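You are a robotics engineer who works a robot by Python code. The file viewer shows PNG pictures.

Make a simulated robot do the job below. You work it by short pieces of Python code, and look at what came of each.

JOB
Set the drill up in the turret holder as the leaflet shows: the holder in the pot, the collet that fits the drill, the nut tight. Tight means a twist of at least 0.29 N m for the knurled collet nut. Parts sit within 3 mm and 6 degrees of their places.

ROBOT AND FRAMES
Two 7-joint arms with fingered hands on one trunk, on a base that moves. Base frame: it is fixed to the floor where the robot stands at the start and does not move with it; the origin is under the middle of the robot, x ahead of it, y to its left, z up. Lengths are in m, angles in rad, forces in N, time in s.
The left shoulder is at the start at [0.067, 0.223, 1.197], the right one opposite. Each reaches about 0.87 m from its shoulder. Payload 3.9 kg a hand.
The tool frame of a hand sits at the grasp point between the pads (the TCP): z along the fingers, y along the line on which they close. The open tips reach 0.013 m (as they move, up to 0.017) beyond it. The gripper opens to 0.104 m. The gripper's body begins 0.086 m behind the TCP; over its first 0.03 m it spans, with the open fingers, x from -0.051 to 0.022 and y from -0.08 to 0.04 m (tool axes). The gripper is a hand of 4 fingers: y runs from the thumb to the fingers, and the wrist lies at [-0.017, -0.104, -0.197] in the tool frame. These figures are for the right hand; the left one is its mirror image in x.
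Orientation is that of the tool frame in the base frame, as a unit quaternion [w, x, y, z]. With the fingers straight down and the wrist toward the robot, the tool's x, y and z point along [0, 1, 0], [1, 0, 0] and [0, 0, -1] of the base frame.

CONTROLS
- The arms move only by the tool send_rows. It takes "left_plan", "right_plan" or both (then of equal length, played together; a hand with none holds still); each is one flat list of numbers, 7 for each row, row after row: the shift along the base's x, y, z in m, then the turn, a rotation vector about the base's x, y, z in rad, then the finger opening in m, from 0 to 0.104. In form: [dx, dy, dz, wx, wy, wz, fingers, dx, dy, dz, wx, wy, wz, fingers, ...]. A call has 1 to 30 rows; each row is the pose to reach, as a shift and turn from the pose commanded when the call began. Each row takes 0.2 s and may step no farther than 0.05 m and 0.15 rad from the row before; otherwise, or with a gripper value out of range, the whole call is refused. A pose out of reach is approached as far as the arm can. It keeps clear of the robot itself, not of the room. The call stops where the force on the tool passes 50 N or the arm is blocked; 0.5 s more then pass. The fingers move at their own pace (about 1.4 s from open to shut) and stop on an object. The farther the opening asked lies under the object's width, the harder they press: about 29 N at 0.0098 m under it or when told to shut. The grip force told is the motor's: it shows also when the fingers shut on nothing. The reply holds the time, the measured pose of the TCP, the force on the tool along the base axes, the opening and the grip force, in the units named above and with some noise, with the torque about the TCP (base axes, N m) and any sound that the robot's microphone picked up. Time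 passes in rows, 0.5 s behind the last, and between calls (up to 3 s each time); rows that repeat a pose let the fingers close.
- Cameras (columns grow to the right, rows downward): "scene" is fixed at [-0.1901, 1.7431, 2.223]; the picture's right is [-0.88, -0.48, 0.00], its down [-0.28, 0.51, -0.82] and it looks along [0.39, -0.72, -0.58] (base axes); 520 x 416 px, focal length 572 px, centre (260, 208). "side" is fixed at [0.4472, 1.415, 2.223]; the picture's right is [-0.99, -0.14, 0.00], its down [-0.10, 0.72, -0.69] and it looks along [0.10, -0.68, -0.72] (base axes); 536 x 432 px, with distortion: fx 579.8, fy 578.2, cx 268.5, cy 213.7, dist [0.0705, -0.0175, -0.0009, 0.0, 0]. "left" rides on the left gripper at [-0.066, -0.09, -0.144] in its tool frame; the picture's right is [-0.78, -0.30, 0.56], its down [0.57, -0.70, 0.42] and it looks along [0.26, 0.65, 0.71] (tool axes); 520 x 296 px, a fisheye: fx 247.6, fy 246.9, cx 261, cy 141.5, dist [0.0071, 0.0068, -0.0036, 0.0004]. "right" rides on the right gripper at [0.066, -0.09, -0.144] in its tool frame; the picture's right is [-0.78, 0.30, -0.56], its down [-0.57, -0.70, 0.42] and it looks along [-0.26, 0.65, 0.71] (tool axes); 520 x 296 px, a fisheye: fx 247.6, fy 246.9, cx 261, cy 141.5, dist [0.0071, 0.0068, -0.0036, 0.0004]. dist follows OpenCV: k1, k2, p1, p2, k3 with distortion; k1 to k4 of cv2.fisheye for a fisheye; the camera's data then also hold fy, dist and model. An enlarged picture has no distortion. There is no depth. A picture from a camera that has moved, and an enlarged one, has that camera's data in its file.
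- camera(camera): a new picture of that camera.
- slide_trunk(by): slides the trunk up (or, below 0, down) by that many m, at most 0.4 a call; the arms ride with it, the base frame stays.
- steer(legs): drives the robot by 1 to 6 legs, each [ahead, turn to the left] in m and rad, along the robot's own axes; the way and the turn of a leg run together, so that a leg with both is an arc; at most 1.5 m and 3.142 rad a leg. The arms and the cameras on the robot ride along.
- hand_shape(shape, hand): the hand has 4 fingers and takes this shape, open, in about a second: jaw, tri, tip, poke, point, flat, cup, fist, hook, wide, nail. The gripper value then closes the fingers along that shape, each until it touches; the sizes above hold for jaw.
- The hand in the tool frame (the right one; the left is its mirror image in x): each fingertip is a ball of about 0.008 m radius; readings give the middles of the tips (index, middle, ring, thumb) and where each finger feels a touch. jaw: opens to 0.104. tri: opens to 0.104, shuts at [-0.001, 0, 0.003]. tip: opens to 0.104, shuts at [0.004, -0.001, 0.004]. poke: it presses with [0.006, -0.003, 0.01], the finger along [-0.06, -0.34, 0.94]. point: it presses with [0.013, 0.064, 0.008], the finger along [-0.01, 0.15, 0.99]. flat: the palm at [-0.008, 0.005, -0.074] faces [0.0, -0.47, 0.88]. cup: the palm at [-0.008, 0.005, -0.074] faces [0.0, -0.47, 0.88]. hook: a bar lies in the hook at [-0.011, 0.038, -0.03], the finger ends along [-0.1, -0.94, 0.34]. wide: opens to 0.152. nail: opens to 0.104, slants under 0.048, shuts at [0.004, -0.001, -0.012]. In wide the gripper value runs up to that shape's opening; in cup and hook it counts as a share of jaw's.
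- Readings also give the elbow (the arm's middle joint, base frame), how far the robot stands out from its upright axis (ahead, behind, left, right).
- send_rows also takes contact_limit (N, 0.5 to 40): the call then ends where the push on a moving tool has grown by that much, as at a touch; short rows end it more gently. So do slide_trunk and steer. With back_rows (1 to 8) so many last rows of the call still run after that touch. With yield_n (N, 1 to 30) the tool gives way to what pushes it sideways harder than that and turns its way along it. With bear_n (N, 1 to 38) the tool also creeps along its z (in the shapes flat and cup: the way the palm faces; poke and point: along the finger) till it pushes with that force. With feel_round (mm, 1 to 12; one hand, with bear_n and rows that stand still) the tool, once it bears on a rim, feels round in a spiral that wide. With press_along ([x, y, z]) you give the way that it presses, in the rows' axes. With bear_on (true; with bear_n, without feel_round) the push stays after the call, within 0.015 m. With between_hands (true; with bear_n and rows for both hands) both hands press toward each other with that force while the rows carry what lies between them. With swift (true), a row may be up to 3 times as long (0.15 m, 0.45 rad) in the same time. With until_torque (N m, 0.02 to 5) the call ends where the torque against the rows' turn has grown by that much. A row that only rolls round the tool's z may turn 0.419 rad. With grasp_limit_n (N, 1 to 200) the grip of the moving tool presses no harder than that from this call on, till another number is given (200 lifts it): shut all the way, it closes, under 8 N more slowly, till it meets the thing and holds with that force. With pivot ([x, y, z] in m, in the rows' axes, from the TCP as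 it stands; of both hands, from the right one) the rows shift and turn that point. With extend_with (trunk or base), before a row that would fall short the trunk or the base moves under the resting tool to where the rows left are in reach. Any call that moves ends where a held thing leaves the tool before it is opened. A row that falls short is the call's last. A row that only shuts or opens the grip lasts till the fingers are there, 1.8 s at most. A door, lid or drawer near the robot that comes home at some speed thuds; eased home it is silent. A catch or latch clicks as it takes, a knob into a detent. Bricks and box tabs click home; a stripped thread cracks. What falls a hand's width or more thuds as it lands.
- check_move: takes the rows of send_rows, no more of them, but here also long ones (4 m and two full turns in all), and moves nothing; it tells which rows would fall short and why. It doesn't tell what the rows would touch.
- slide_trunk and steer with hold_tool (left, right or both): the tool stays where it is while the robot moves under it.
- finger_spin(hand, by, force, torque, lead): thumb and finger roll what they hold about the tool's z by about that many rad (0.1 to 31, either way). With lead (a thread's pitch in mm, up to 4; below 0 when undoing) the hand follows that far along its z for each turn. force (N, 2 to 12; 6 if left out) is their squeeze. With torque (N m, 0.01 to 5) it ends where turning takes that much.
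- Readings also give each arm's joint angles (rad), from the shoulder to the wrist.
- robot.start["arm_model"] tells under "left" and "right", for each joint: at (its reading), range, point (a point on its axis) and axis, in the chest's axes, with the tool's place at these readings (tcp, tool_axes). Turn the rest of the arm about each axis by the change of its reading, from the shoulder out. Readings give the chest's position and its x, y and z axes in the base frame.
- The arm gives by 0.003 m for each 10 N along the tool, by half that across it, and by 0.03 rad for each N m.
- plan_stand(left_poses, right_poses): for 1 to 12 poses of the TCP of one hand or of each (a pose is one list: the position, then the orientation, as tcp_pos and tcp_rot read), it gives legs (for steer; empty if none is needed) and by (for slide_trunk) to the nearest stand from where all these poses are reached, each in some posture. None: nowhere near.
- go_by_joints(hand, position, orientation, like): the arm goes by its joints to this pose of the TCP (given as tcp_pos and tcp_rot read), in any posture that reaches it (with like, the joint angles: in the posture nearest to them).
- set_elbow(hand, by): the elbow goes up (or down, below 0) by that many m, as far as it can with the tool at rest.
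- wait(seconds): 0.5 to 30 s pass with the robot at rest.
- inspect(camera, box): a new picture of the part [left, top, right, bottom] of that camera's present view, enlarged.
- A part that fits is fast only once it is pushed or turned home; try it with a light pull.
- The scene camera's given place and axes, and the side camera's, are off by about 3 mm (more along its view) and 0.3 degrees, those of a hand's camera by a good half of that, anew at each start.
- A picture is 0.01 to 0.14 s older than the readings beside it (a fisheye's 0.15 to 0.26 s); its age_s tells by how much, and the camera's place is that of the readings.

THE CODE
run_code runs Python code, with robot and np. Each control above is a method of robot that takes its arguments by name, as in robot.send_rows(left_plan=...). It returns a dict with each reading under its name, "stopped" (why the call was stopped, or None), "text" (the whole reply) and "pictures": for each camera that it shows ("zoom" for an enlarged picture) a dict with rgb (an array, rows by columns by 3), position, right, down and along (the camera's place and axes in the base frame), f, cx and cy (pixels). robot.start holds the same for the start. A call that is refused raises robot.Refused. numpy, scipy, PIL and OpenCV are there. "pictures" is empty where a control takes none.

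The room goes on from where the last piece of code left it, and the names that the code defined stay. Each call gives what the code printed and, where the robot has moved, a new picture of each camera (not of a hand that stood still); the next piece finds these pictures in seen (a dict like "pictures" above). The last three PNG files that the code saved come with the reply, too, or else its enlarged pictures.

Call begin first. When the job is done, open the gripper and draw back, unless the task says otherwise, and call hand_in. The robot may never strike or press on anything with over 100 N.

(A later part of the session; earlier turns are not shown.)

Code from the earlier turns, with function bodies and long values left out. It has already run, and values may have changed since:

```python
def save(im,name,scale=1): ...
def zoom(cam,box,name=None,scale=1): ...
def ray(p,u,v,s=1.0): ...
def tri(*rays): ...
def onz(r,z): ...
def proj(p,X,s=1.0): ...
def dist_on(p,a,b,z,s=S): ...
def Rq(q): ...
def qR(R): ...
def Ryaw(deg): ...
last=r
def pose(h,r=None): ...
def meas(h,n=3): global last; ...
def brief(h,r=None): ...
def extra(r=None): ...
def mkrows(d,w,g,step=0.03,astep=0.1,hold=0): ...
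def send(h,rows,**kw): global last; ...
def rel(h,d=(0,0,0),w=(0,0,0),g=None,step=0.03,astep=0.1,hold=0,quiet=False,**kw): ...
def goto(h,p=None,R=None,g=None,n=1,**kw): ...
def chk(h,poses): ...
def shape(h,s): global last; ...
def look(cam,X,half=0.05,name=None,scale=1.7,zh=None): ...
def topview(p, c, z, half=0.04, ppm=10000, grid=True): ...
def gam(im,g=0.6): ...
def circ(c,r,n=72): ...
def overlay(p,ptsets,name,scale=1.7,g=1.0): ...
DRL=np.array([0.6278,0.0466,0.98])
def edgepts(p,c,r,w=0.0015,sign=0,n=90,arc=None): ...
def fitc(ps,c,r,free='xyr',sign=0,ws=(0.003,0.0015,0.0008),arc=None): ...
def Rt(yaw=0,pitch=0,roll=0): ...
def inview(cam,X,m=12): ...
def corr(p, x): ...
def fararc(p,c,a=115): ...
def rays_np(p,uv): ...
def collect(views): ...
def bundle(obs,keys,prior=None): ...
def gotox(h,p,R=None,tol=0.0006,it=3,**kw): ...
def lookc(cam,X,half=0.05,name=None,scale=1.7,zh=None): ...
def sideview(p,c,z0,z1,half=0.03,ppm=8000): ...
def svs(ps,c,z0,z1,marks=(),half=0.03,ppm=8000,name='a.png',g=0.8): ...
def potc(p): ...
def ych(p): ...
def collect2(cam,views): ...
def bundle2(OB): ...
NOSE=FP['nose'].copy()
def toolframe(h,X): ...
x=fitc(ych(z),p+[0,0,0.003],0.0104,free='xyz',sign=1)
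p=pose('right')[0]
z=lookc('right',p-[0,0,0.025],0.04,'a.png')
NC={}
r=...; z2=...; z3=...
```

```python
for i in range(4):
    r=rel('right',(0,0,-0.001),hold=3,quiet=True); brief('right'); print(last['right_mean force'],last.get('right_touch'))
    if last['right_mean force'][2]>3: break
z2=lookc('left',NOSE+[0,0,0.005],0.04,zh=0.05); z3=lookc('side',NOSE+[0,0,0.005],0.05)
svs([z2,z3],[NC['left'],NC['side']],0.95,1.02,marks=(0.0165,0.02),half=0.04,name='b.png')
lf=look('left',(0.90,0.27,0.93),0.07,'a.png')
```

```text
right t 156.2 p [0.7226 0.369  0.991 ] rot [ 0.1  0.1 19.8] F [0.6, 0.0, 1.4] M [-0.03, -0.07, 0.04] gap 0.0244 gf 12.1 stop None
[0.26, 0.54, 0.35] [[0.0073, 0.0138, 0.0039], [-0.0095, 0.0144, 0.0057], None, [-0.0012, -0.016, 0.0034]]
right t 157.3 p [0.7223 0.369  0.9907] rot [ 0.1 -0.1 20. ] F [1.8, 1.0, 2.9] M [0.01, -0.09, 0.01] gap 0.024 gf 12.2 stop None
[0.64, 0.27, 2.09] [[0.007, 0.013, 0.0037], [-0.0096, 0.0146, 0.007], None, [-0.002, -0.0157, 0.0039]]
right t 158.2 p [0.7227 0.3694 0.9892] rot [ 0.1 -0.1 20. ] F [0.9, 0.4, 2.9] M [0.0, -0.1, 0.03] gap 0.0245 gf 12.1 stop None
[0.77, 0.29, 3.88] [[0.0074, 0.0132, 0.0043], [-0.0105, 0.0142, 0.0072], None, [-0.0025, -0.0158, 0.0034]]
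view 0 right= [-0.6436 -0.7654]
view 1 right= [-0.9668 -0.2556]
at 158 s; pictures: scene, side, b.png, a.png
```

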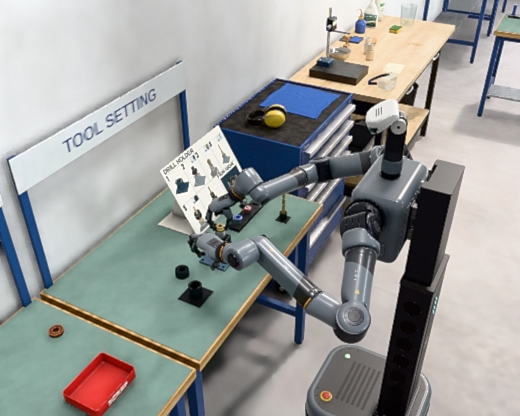

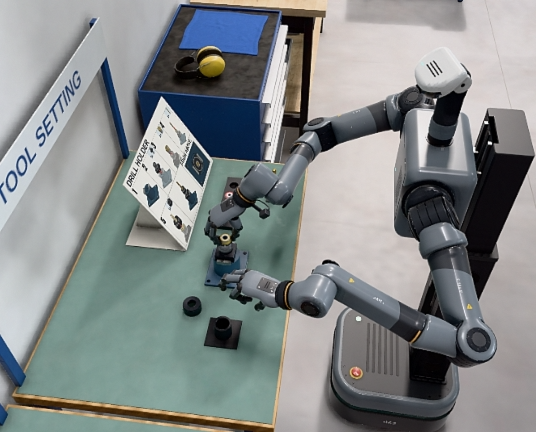

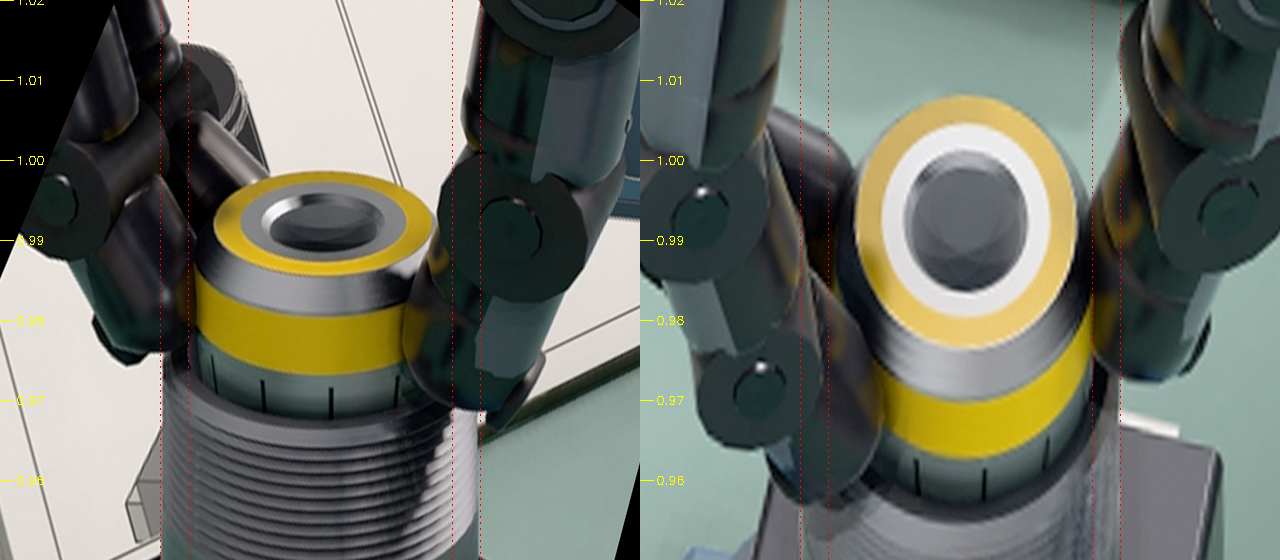

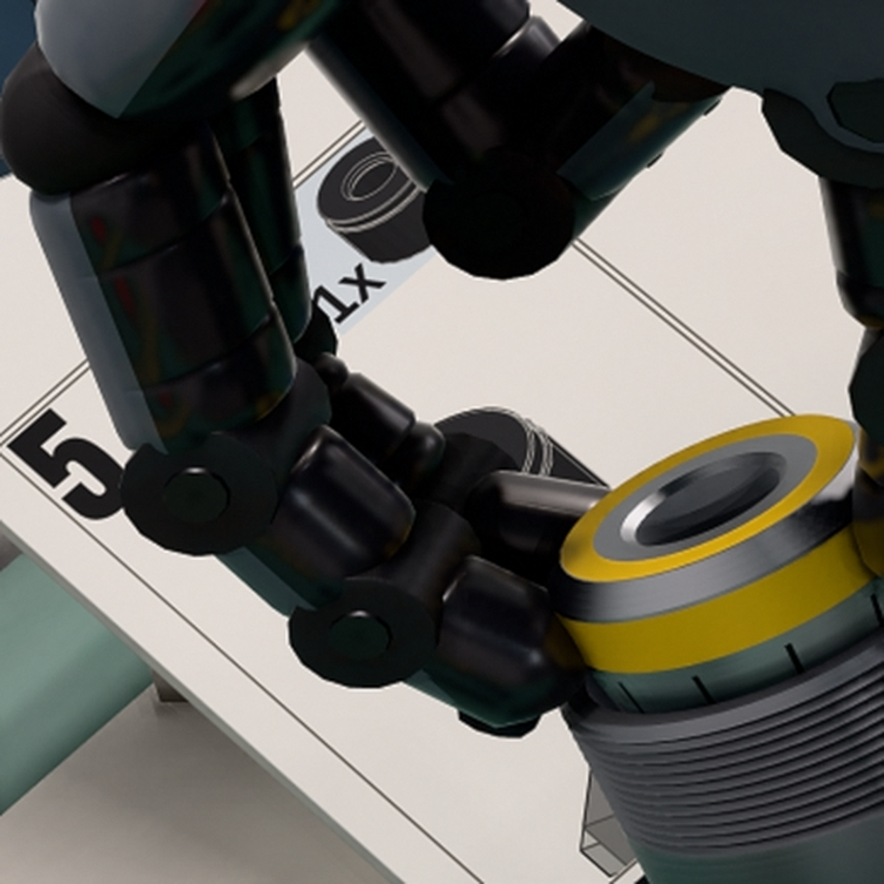

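```python
rel('right',(0,0,0.0012),hold=1)
rel('right',g=0.05,hold=3)
r=rel('right',(0,0,0.06),step=0.006,contact_limit=4)
z2=lookc('left',NOSE+[0,0,0.005],0.04,zh=0.05); z3=lookc('side',NOSE+[0,0,0.005],0.05)
svs([z2,z3],[NC['left'],NC['side']],0.95,1.02,marks=(0.0165,0.02),half=0.04,name='b.png')
z=lookc('right',NOSE,0.04,'a.png')
```

```text
right t 158.9 p [0.7227 0.3694 0.9892] rot [ 0.1 -0.1 20. ] F [1.2, 0.5, 4.0] M [-0.01, -0.1, 0.0] gap 0.0246 gf 12.3 stop None
  > right joints allow a turn about the tool's z of: [1.047, -1.745]
right t 161.8 p [0.7228 0.3696 0.989 ] rot [-0.1 -0.1 20. ] F [-0.4, -0.6, 0.1] M [-0.02, 0.02, 0.02] gap 0.0499 gf 0.1 stop None
  > right joints allow a turn about the tool's z of: [1.047, -1.745]
right t 164.7 p [0.7215 0.368  1.0483] rot [ 0.1 -0.1 20. ] F [-0.4, -0.6, -0.3] M [-0.01, 0.04, -0.01] gap 0.0499 gf 0.0 stop None
  > right joints allow a turn about the tool's z of: [1.222, -1.745]
view 0 right= [-0.6442 -0.7649]
view 1 right= [-0.9668 -0.2556]
at 165 s; pictures: scene, right, side, b.png, a.png
```

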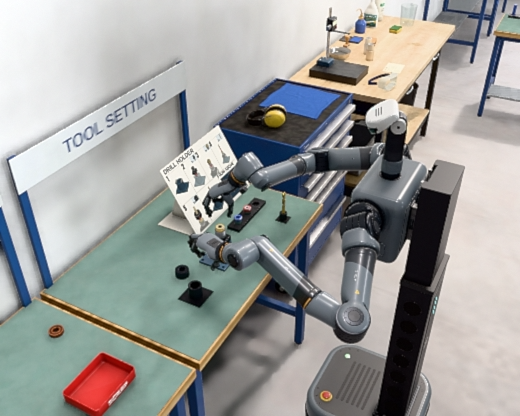

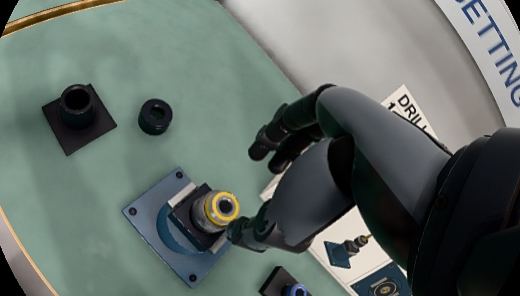

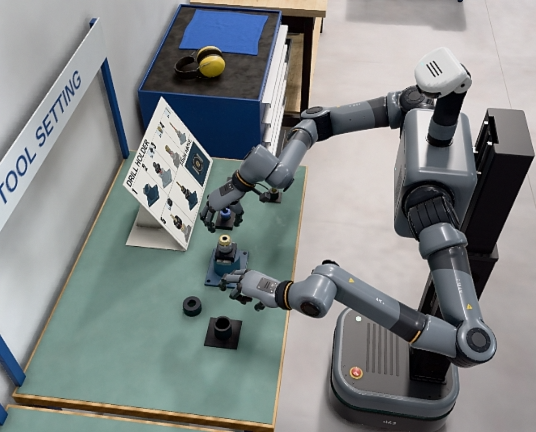

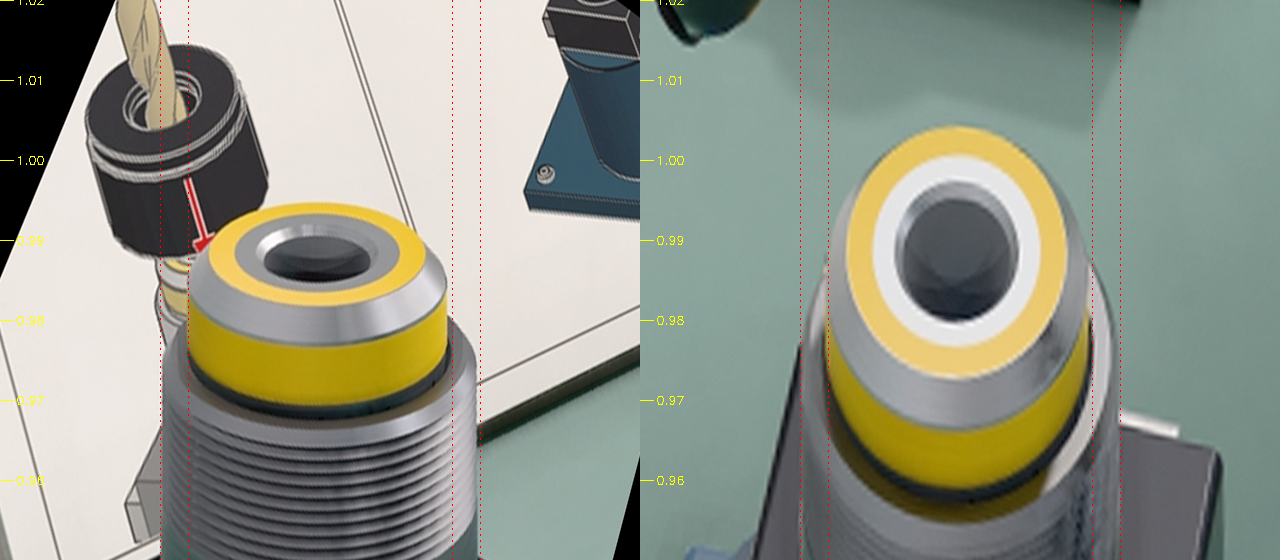

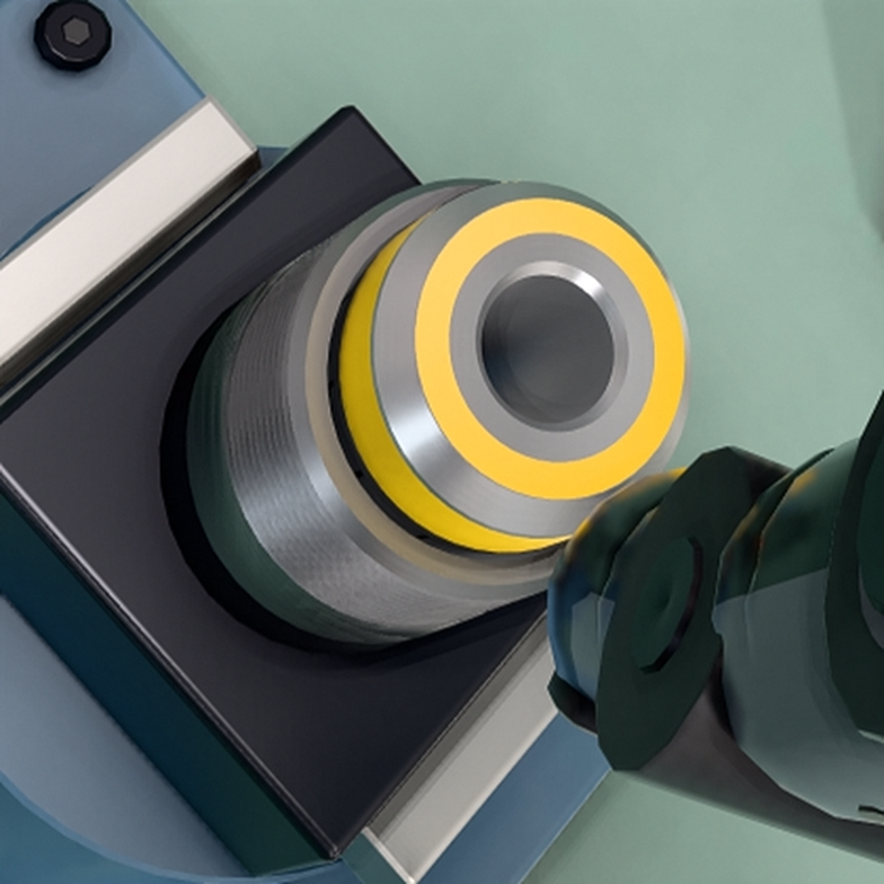

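```python
COL=np.array([NOSE[0],NOSE[1],0.9885])
def colc(q,zc=0.9885):
    x,m,n=fitc(ych(q),[NOSE[0],NOSE[1],zc],0.0104,free='xy',sign=1,ws=(0.004,0.002,0.001)); return x[:3],m
print('before',colc(z2),colc(z3),colc(z))
rel('right',g=0.006,hold=2,quiet=True); print(last['right_fingertips'])
goto('right',(0.7245,0.3685,1.012),Ryaw(20),step=0.006,contact_limit=3)
r=rel('right',(0,0,-0.016),step=0.001,contact_limit=4)
for i in range(4):
    r=rel('right',(0,0,-0.001),hold=3,quiet=True); brief('right'); print(last['right_mean force'],last.get('right_touch'))
    if last['right_mean force'][2]>6: break
rel('right',(0,0,0.07),step=0.01)
z2=lookc('left',NOSE+[0,0,0.005],0.04,zh=0.05); z3=lookc('side',NOSE+[0,0,0.005],0.05)
print('after',colc(z2),colc(z3))
svs([z2,z3],[NC['left'],NC['side']],0.95,1.02,marks=(0.0165,0.02),half=0.04,name='b.png')
```

```text
before (array([0.7225, 0.3693, 0.9885]), 0.165) (array([0.725 , 0.3672, 0.9885]), 0.031) (array([0.7266, 0.3681, 0.9885]), 0.032)
[[0.0076, 0.0102, 0.0035], [-0.0107, 0.0109, 0.0044], [-0.0291, -0.0072, -0.0546], [-0.0004, -0.0116, 0.003]]
right t 168.7 p [0.7261 0.3681 1.0111] rot [ 0.1 -0.1 19.6] F [1.3, -0.6, -0.6] M [-0.03, 0.03, -0.01] gap 0.0046 gf 0.1 stop None
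  > right joints allow a turn about the tool's z of: [1.222, -1.571]
right t 171.7 p [0.7253 0.3687 1.0029] rot [ 0.  -0.2 19.8] F [-1.0, 1.2, -0.2] M [0.04, 0.01, 0.01] gap 0.0079 gf 0.1 stop stopped in row 12 (right hand): the force on the tool changed by as much as was asked; the commanded pose now lies on the row's line, as far along as the tool got
  > right joints allow a turn about the tool's z of: [1.047, -1.745]
  > stopped in row 12 (right hand): the force on the tool changed by as much as was asked; the commanded pose now lies on the row's line, as far along as the tool got
right t 172.5 p [0.7251 0.3685 1.0031] rot [ 0.2 -0.2 19.7] F [-0.1, -0.4, 1.4] M [-0.03, 0.05, 0.04] gap 0.0056 gf 0.1 stop None
[-0.32, 0.32, 2.45] [None, None, None, [0.0006, -0.0141, 0.0131]]
right t 173.4 p [0.7245 0.3702 1.0024] rot [ 0.2 -0.2 19.8] F [-0.6, 0.1, 4.5] M [0.02, 0.06, -0.03] gap 0.0056 gf 0.0 stop None
[-0.51, 0.11, 4.03] [None, None, None, [-0.0005, -0.0154, 0.013]]
right t 174.7 p [0.7253 0.37   1.0009] rot [ 0.2 -0.2 19.8] F [0.2, 0.6, 1.9] M [0.02, -0.06, 0.01] gap 0.0092 gf 7.4 stop None
[-0.63, 0.28, 4.12] [[0.0076, 0.0056, 0.0082], None, None, None]
right t 176.1 p [0.7271 0.3695 1.003 ] rot [ 0.1  0.1 20.2] F [1.8, 1.0, 8.0] M [-0.02, 0.07, -0.01] gap 0.0056 gf 0.1 stop None
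[1.01, 0.59, 5.78] [None, None, None, [0.0042, -0.0148, 0.0125]]
right t 178.2 p [0.725  0.3686 1.0694] rot [ 0.   0.2 20.2] F [-0.3, 0.1, 0.4] M [-0.01, -0.01, 0.03] gap 0.0044 gf 0.0 stop None
  > right joints allow a turn about the tool's z of: [1.222, -1.571]
after (array([0.722 , 0.3689, 0.9885]), 0.15) (array([0.7244, 0.3669, 0.9885]), 0.032)
view 0 right= [-0.644 -0.765]
view 1 right= [-0.9668 -0.2556]
at 178 s; pictures: scene, right, side, b.png
```

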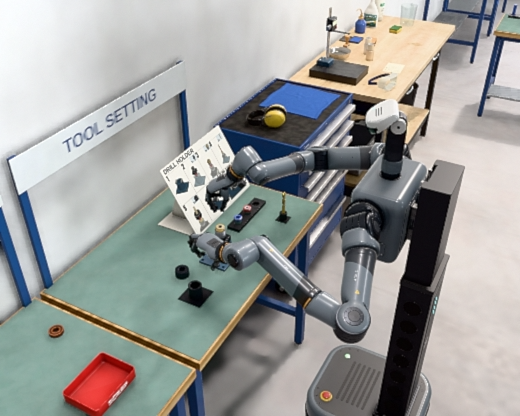

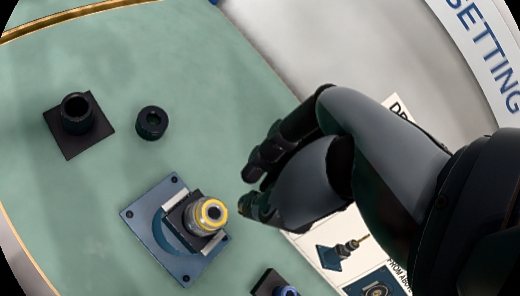

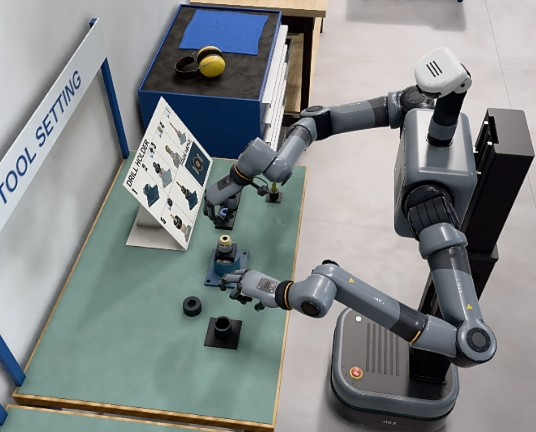

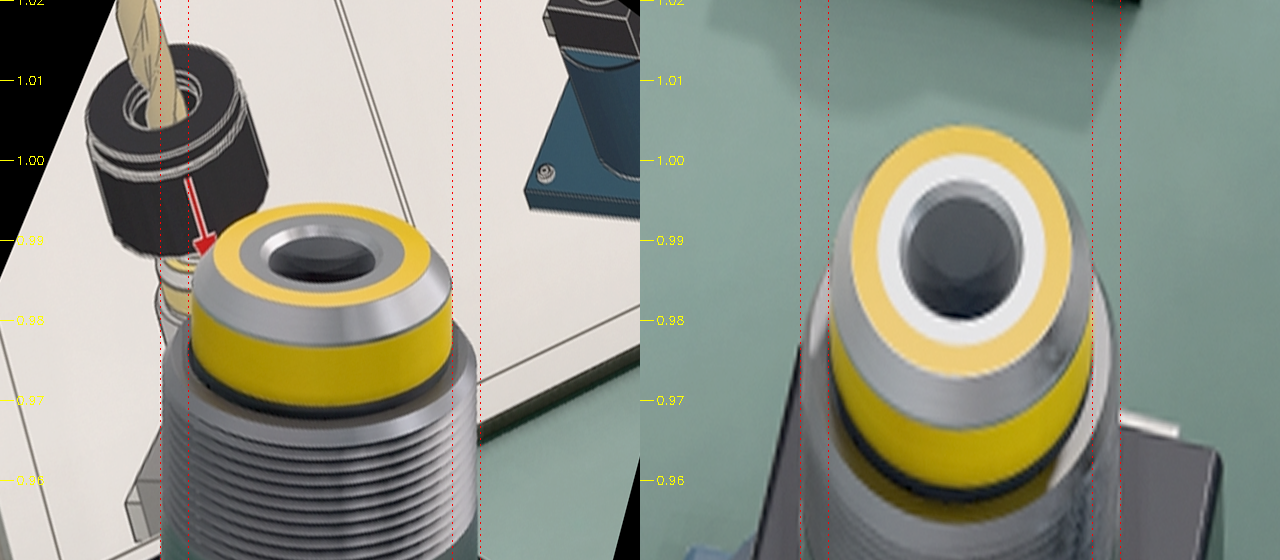

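```python
goto('right',(0.628,0.046,1.05),Ryaw(10),g=0.045,hold=2)
r=goto('right',(0.628,0.046,1.02),Ryaw(10),step=0.006,contact_limit=3,hold=2)
meas('right',1); brief('right'); print(last['right_fingertips'])
z=lookc('right',DRL-[0,0,0.05],0.03,'a.png',zh=0.08); z2=lookc('left',DRL-[0,0,0.03],0.04,zh=0.11); z3=lookc('side',DRL-[0,0,0.03],0.04,zh=0.12)
svs([z,z2,z3],DRL,0.85,1.03,marks=(0.0065,),half=0.05,ppm=5000,name='b.png')
```

```text
right t 181.7 p [0.631  0.0471 1.0468] rot [ 0.2  0.1 10. ] F [0.2, -0.3, 0.0] M [-0.01, -0.02, 0.01] gap 0.0408 gf 0.0 stop None
  > right joints allow a turn about the tool's z of: [1.745, -4.014]
right t 183.8 p [0.6257 0.0459 1.0224] rot [-0.2  0.   9.8] F [-1.1, 0.1, 0.2] M [-0.03, -0.02, 0.01] gap 0.0408 gf 0.1 stop None
  > right joints allow a turn about the tool's z of: [1.745, -4.014]
right t 184.4 p [0.6258 0.046  1.0226] rot [-0.2 -0.2  9.8] F [0.5, 0.1, 0.3] M [-0.02, 0.03, 0.01] gap 0.0408 gf 0.0 stop None
[[0.0096, 0.0293, 0.0043], [-0.0111, 0.0306, 0.0034], [-0.0298, -0.0064, -0.0541], [-0.0005, -0.031, 0.0034]]
view 0 right= [-0.4398 -0.8981]
view 1 right= [-0.9578 -0.2874]
view 2 right= [-0.9915 -0.1304]
at 184 s; pictures: scene, right, side, a.png, b.png
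```

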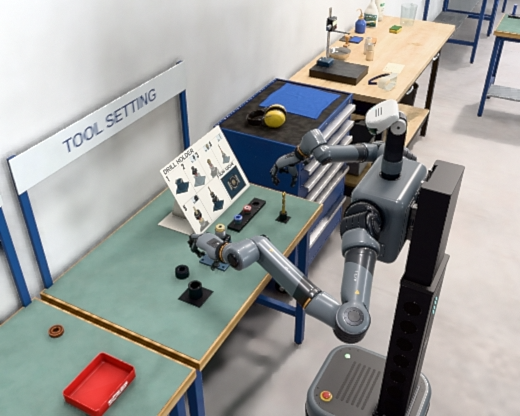

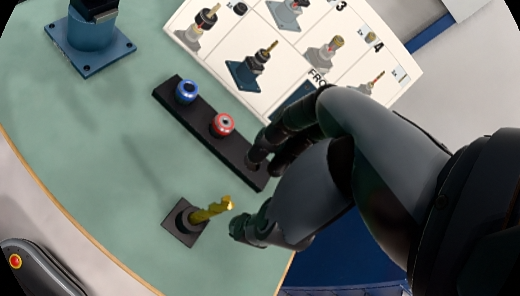

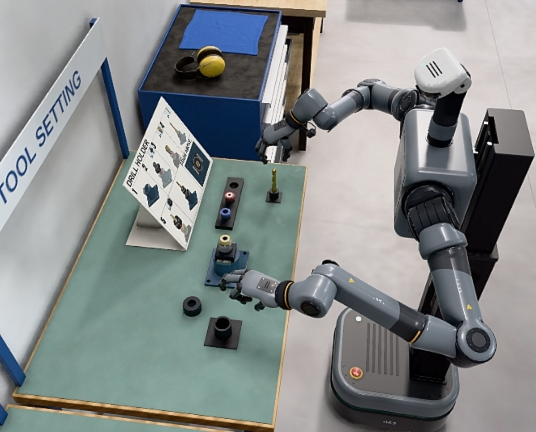

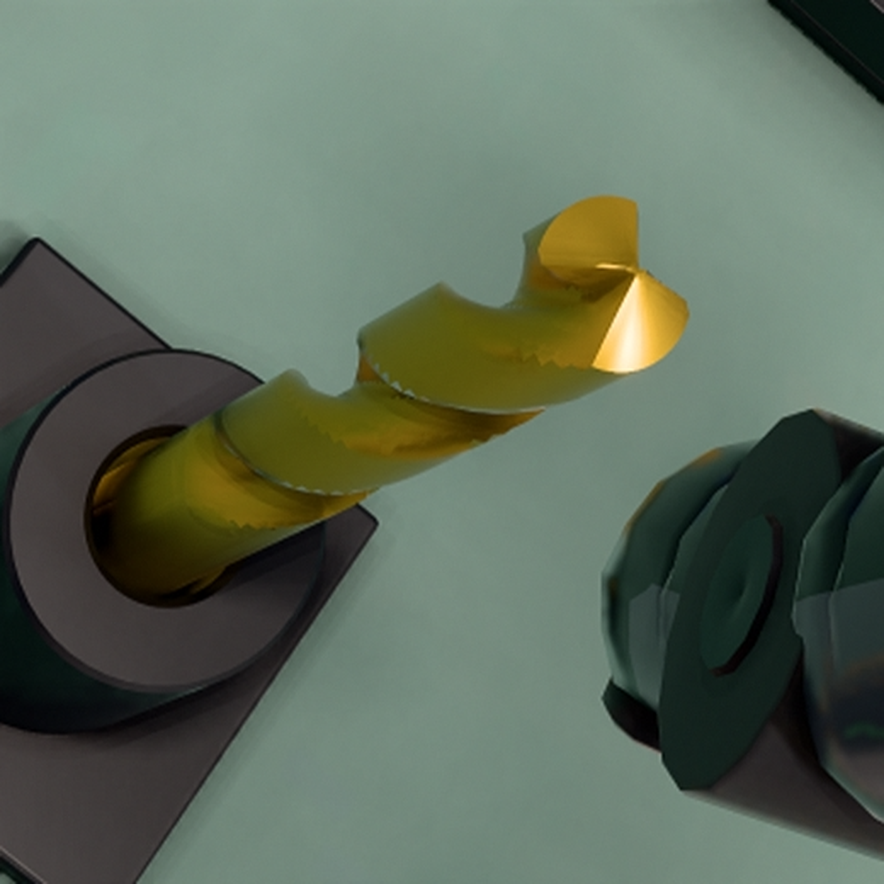

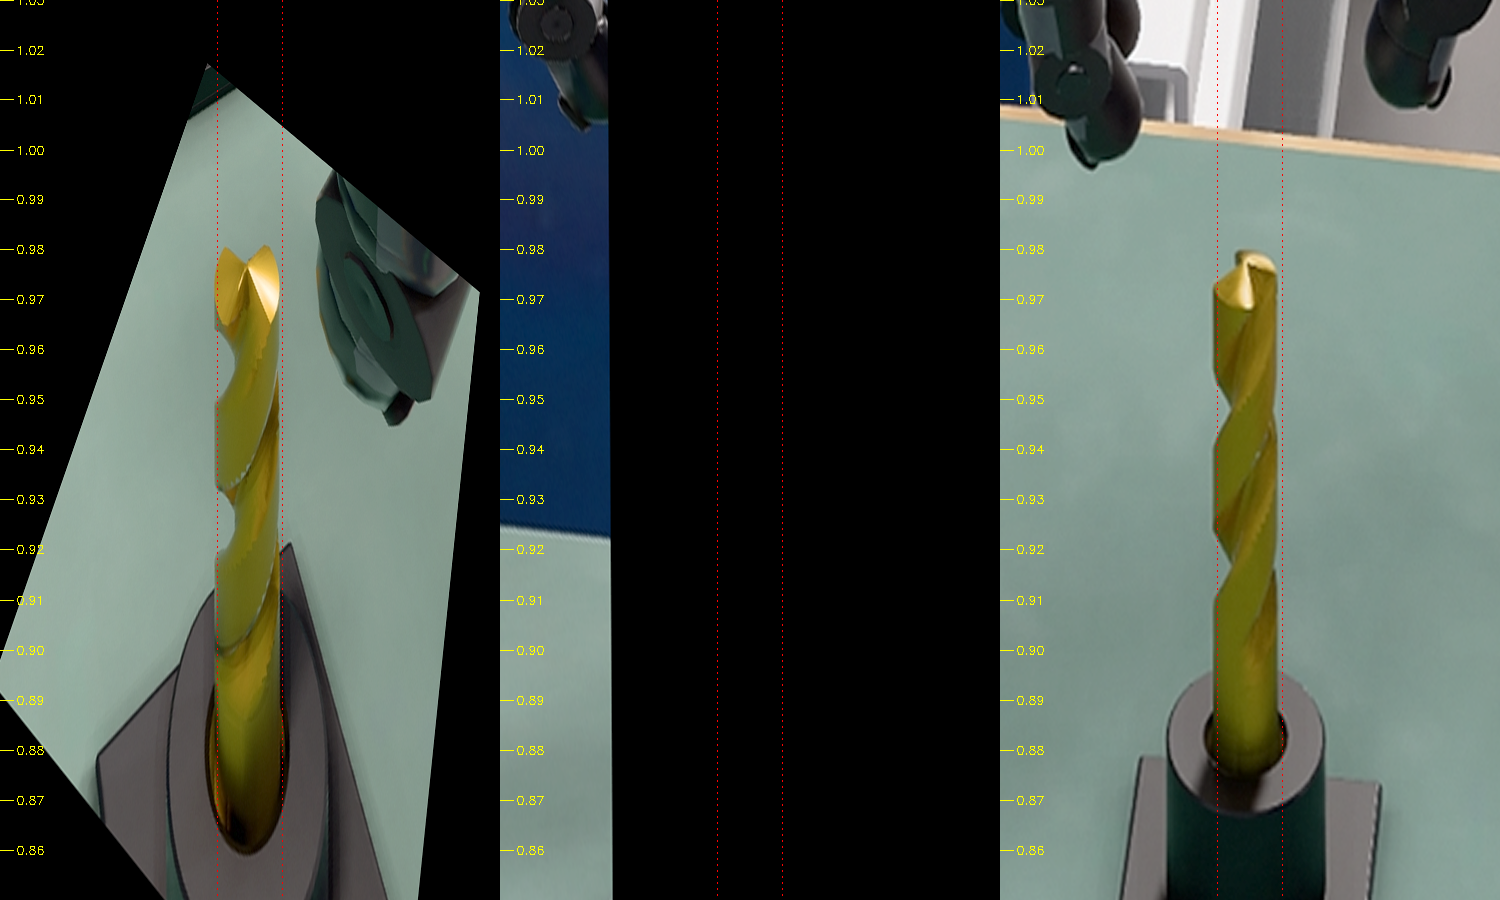

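```python
DRL=np.array([0.6287,0.0468,0.9775])
r=goto('right',(0.6287,0.0478,0.99),None,step=0.006,contact_limit=3)
r=rel('right',(0,0,-0.042),step=0.005,contact_limit=3,hold=1)
meas('right',1); brief('right'); p=pose('right')[0]
z=lookc('right',DRL-[0,0,0.05],0.03,'a.png',zh=0.08); z3=lookc('side',DRL-[0,0,0.03],0.04,zh=0.12)
svs([z,z3],p,0.87,1.01,marks=(0.0065,),half=0.05,ppm=6000,name='b.png')
```

```text
right t 186.6 p [0.6296 0.0477 0.9899] rot [-0.2  0.   9.8] F [-0.1, -0.8, -0.6] M [0.0, 0.02, 0.01] gap 0.0408 gf 0.0 stop None
  > right joints allow a turn about the tool's z of: [1.745, -4.014]
right t 188.8 p [0.6288 0.0481 0.9472] rot [-0.2  0.   9.8] F [-0.4, 0.1, 0.2] M [0.01, -0.01, 0.01] gap 0.0408 gf 0.0 stop None
  > right joints allow a turn about the tool's z of: [1.745, -4.014]
right t 189.3 p [0.6288 0.048  0.9474] rot [-0.2 -0.2  9.8] F [0.9, 0.4, 0.5] M [-0.01, -0.02, -0.02] gap 0.0408 gf 0.1 stop None
view 0 right= [-0.4632 -0.8863]
view 1 right= [-0.9914 -0.1312]
at 189 s; pictures: scene, right, side, a.png, b.png
```

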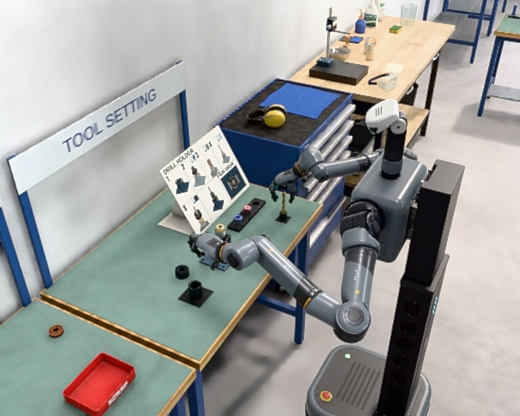

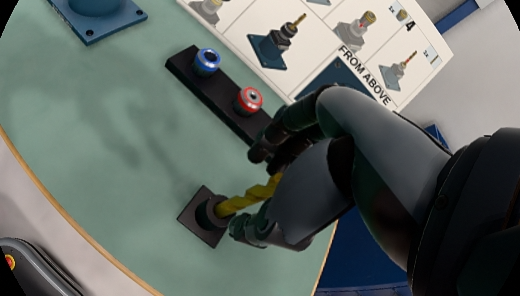

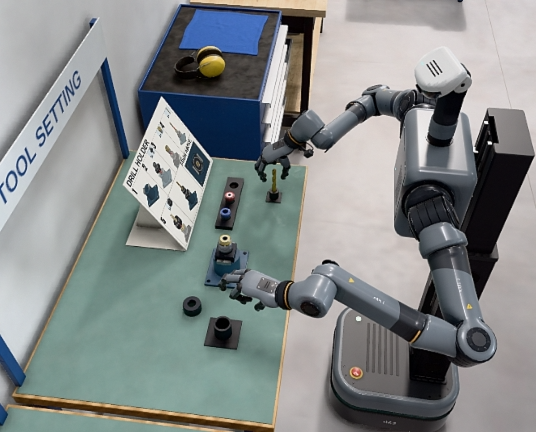

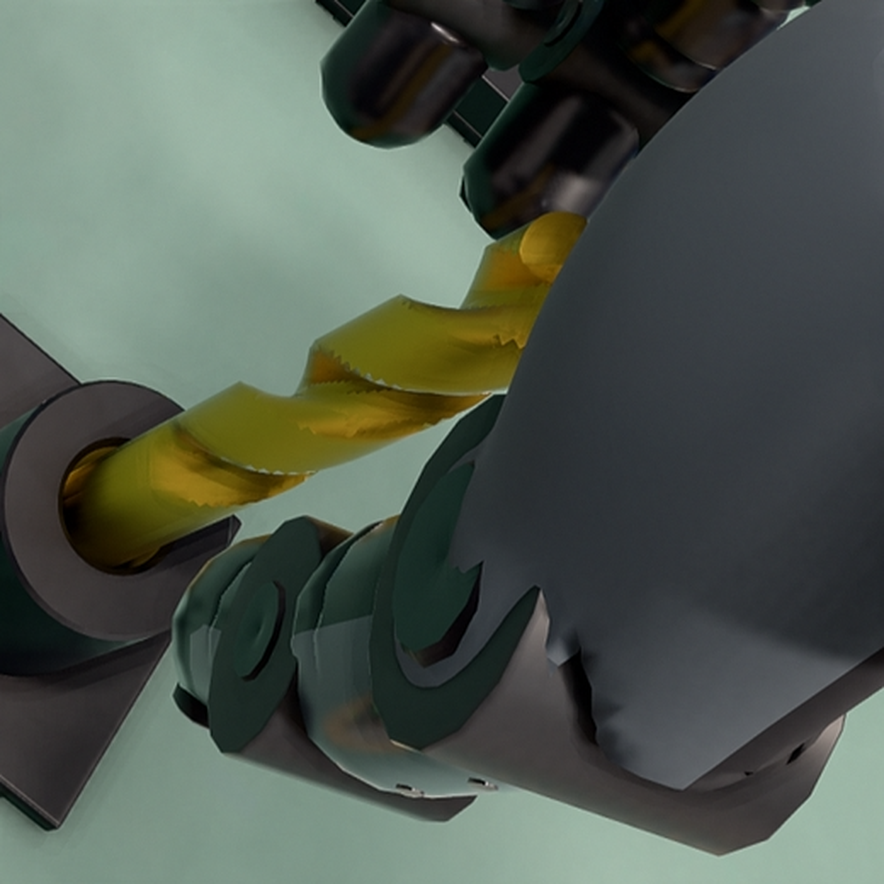

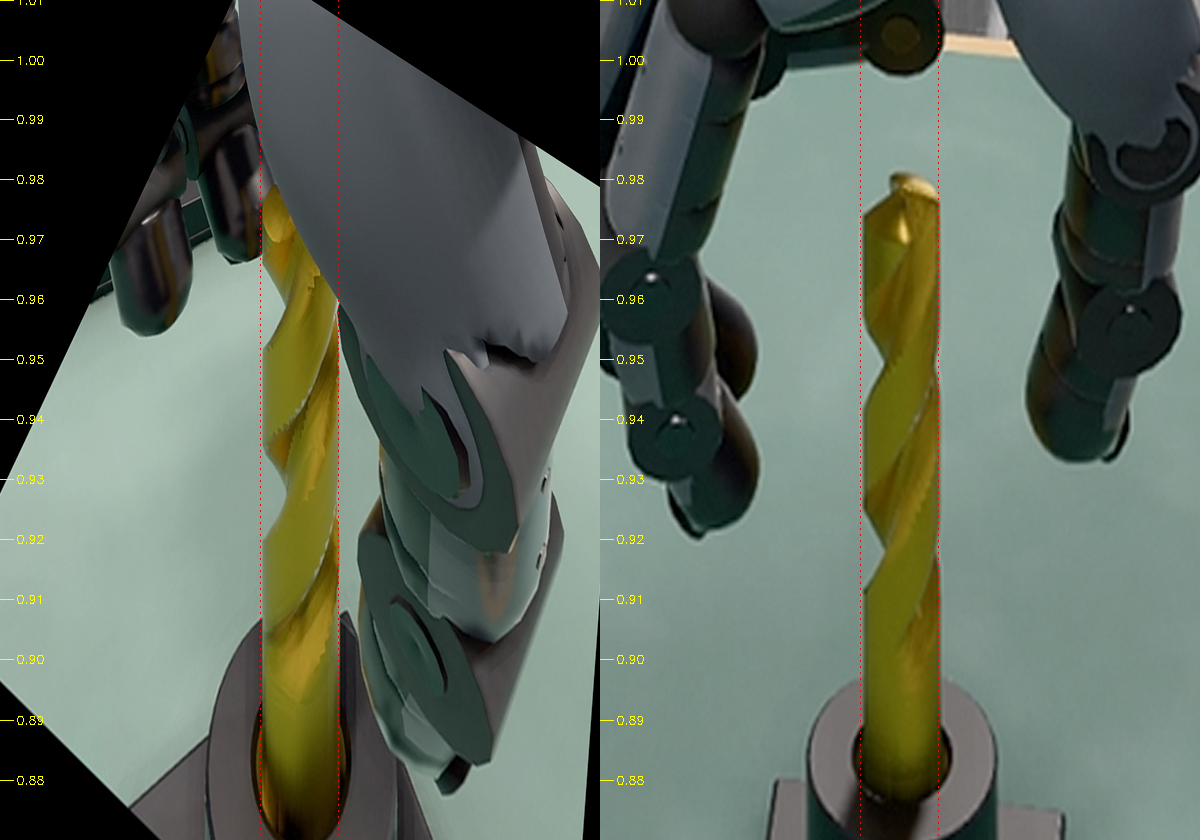

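```python
rel('right',g=0.022,hold=1,quiet=True)
rel('right',g=0.0,hold=4,grasp_limit_n=10); print(last['right_mean force'],last['right_fingertips'],last.get('right_touch'))
z=lookc('right',DRL-[0,0,0.05],0.03,'a.png',zh=0.08); z3=lookc('side',DRL-[0,0,0.03],0.04,zh=0.12)
svs([z,z3],p,0.87,1.01,marks=(0.0065,),half=0.05,ppm=6000,name='b.png')
```

```text
right t 192.5 p [0.6289 0.0479 0.9471] rot [-0.2 -0.2  9.8] F [0.5, 0.5, -0.1] M [-0.01, -0.02, -0.01] gap 0.0047 gf 7.3 stop None
  > right joints allow a turn about the tool's z of: [1.745, -4.014]
[-0.21, -0.24, -0.01] [[0.0066, 0.0088, 0.0041], [-0.0111, 0.0091, 0.004], [-0.0303, -0.007, -0.0611], [0.0001, -0.0118, 0.0013]] [[0.0034, 0.0048, 0.0041], [-0.0078, 0.0047, 0.0032], None, [-0.0018, -0.006, 0.0029]]
view 0 right= [-0.4628 -0.8865]
view 1 right= [-0.9914 -0.1312]
at 193 s; pictures: scene, right, side, a.png, b.png
```

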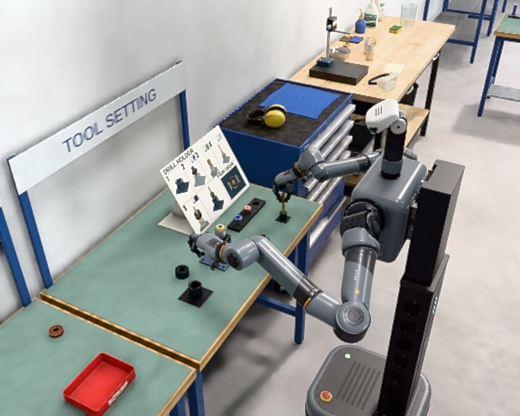

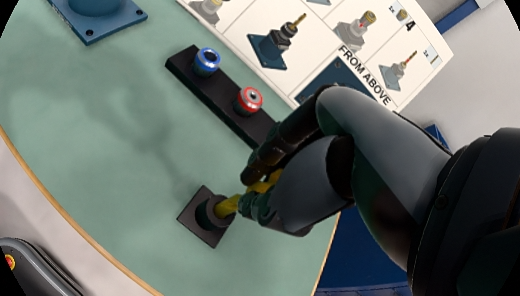

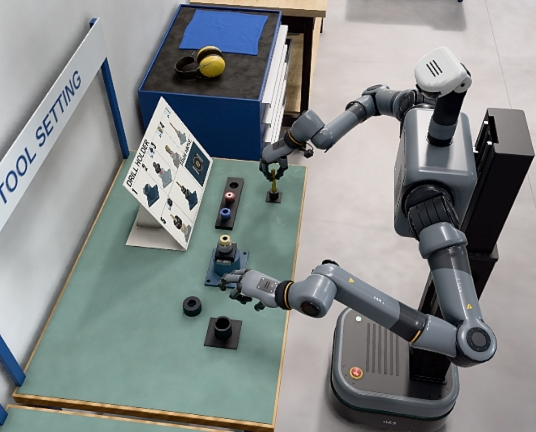

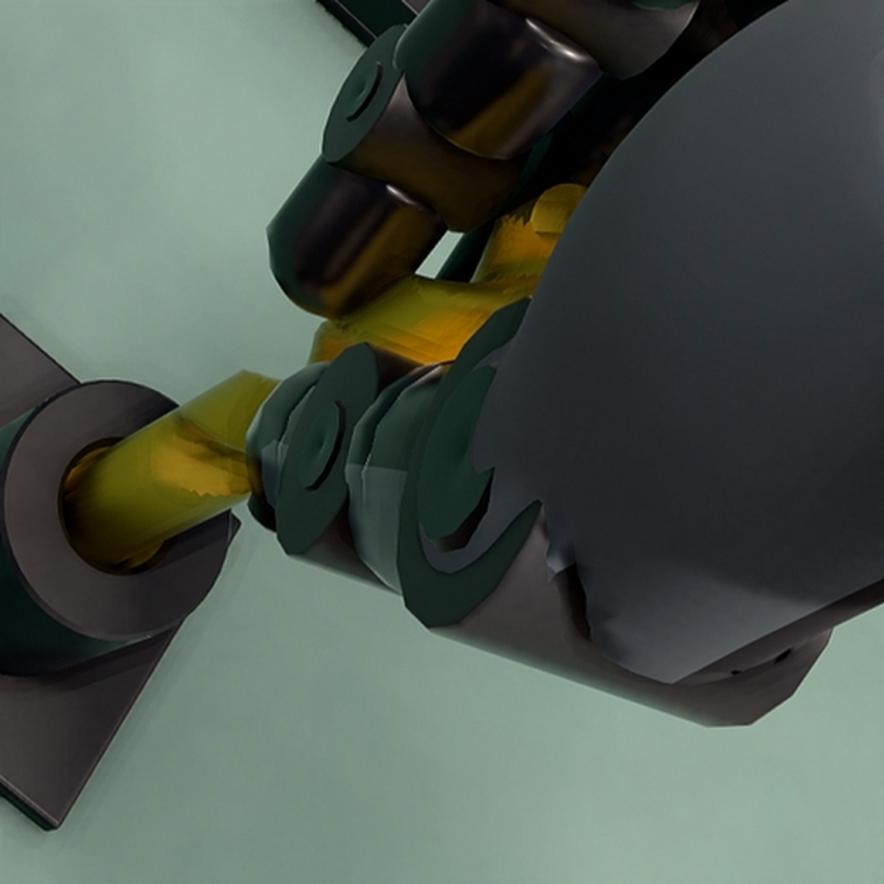

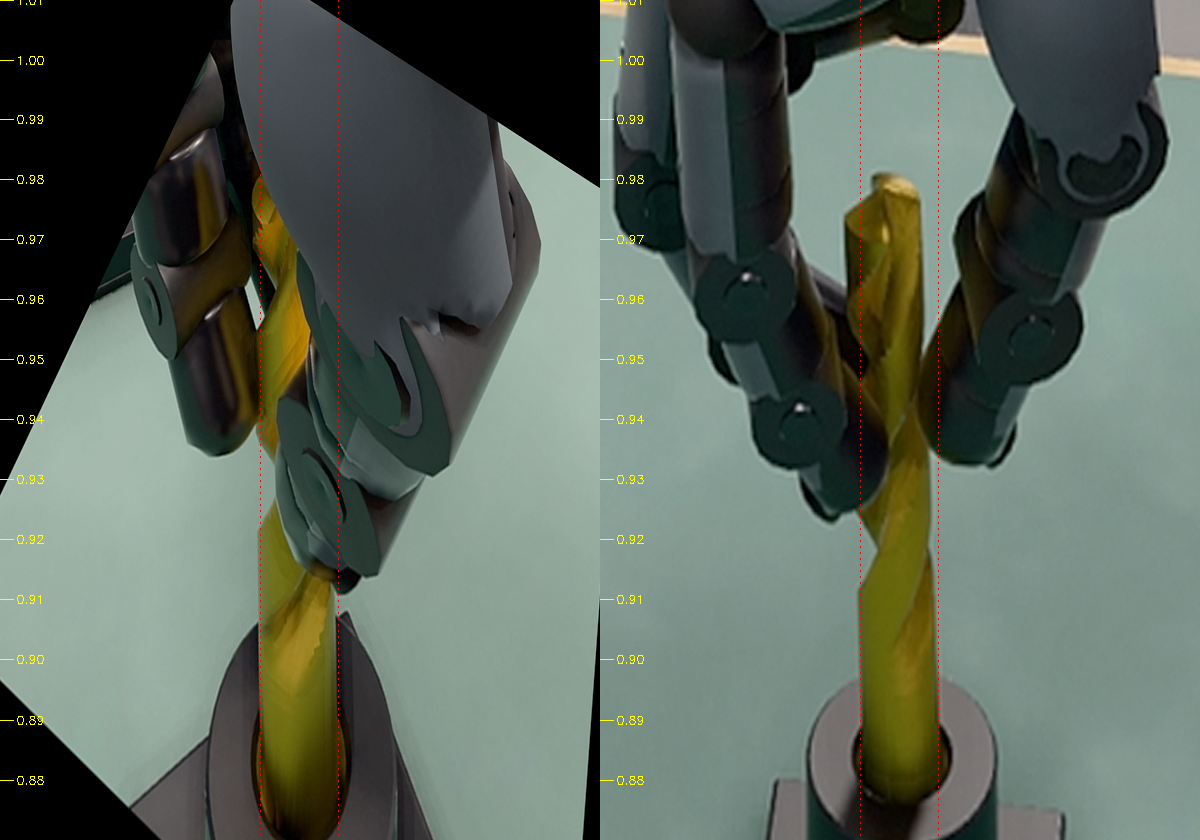

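```python
rel('right',(-0.0015,0,0.003),hold=1)
r=rel('right',(0,0,0.045),step=0.003,hold=2,contact_limit=4); print(last['right_mean force'],last['right_fingertips'],last.get('right_touch'))
meas('right',1); p=pose('right')[0]
z=lookc('right',p-[0,0,0.05],0.03,'a.png',zh=0.08); z3=lookc('side',p-[0,0,0.04],0.04,zh=0.12)
svs([z,z3],p,0.87,1.04,marks=(0.0065,),half=0.05,ppm=5000,name='b.png')
```

```text
right t 193.5 p [0.6272 0.0484 0.9496] rot [-0.2 -0.2  9.8] F [0.3, -0.4, -0.7] M [0.02, -0.04, -0.03] gap 0.0043 gf 6.7 stop None
  > right joints allow a turn about the tool's z of: [1.745, -4.189]
right t 197.1 p [0.626  0.0475 0.9954] rot [-0.2 -0.2  9.8] F [0.0, 0.8, -0.5] M [-0.01, 0.01, 0.01] gap 0.0042 gf 10.1 stop None
  > right joints allow a turn about the tool's z of: [1.745, -4.014]
[0.25, 0.43, -1.09] [[0.0066, 0.0088, 0.0041], [-0.0111, 0.0091, 0.004], [-0.0299, -0.0044, -0.0642], [0.0001, -0.0118, 0.0013]] [[0.0026, 0.0036, 0.0036], [-0.0068, 0.0046, 0.0037], None, [-0.0005, -0.006, 0.0029]]
view 0 right= [-0.4557 -0.8901]
view 1 right= [-0.9916 -0.1292]
at 198 s; pictures: scene, right, side, a.png, b.png
```

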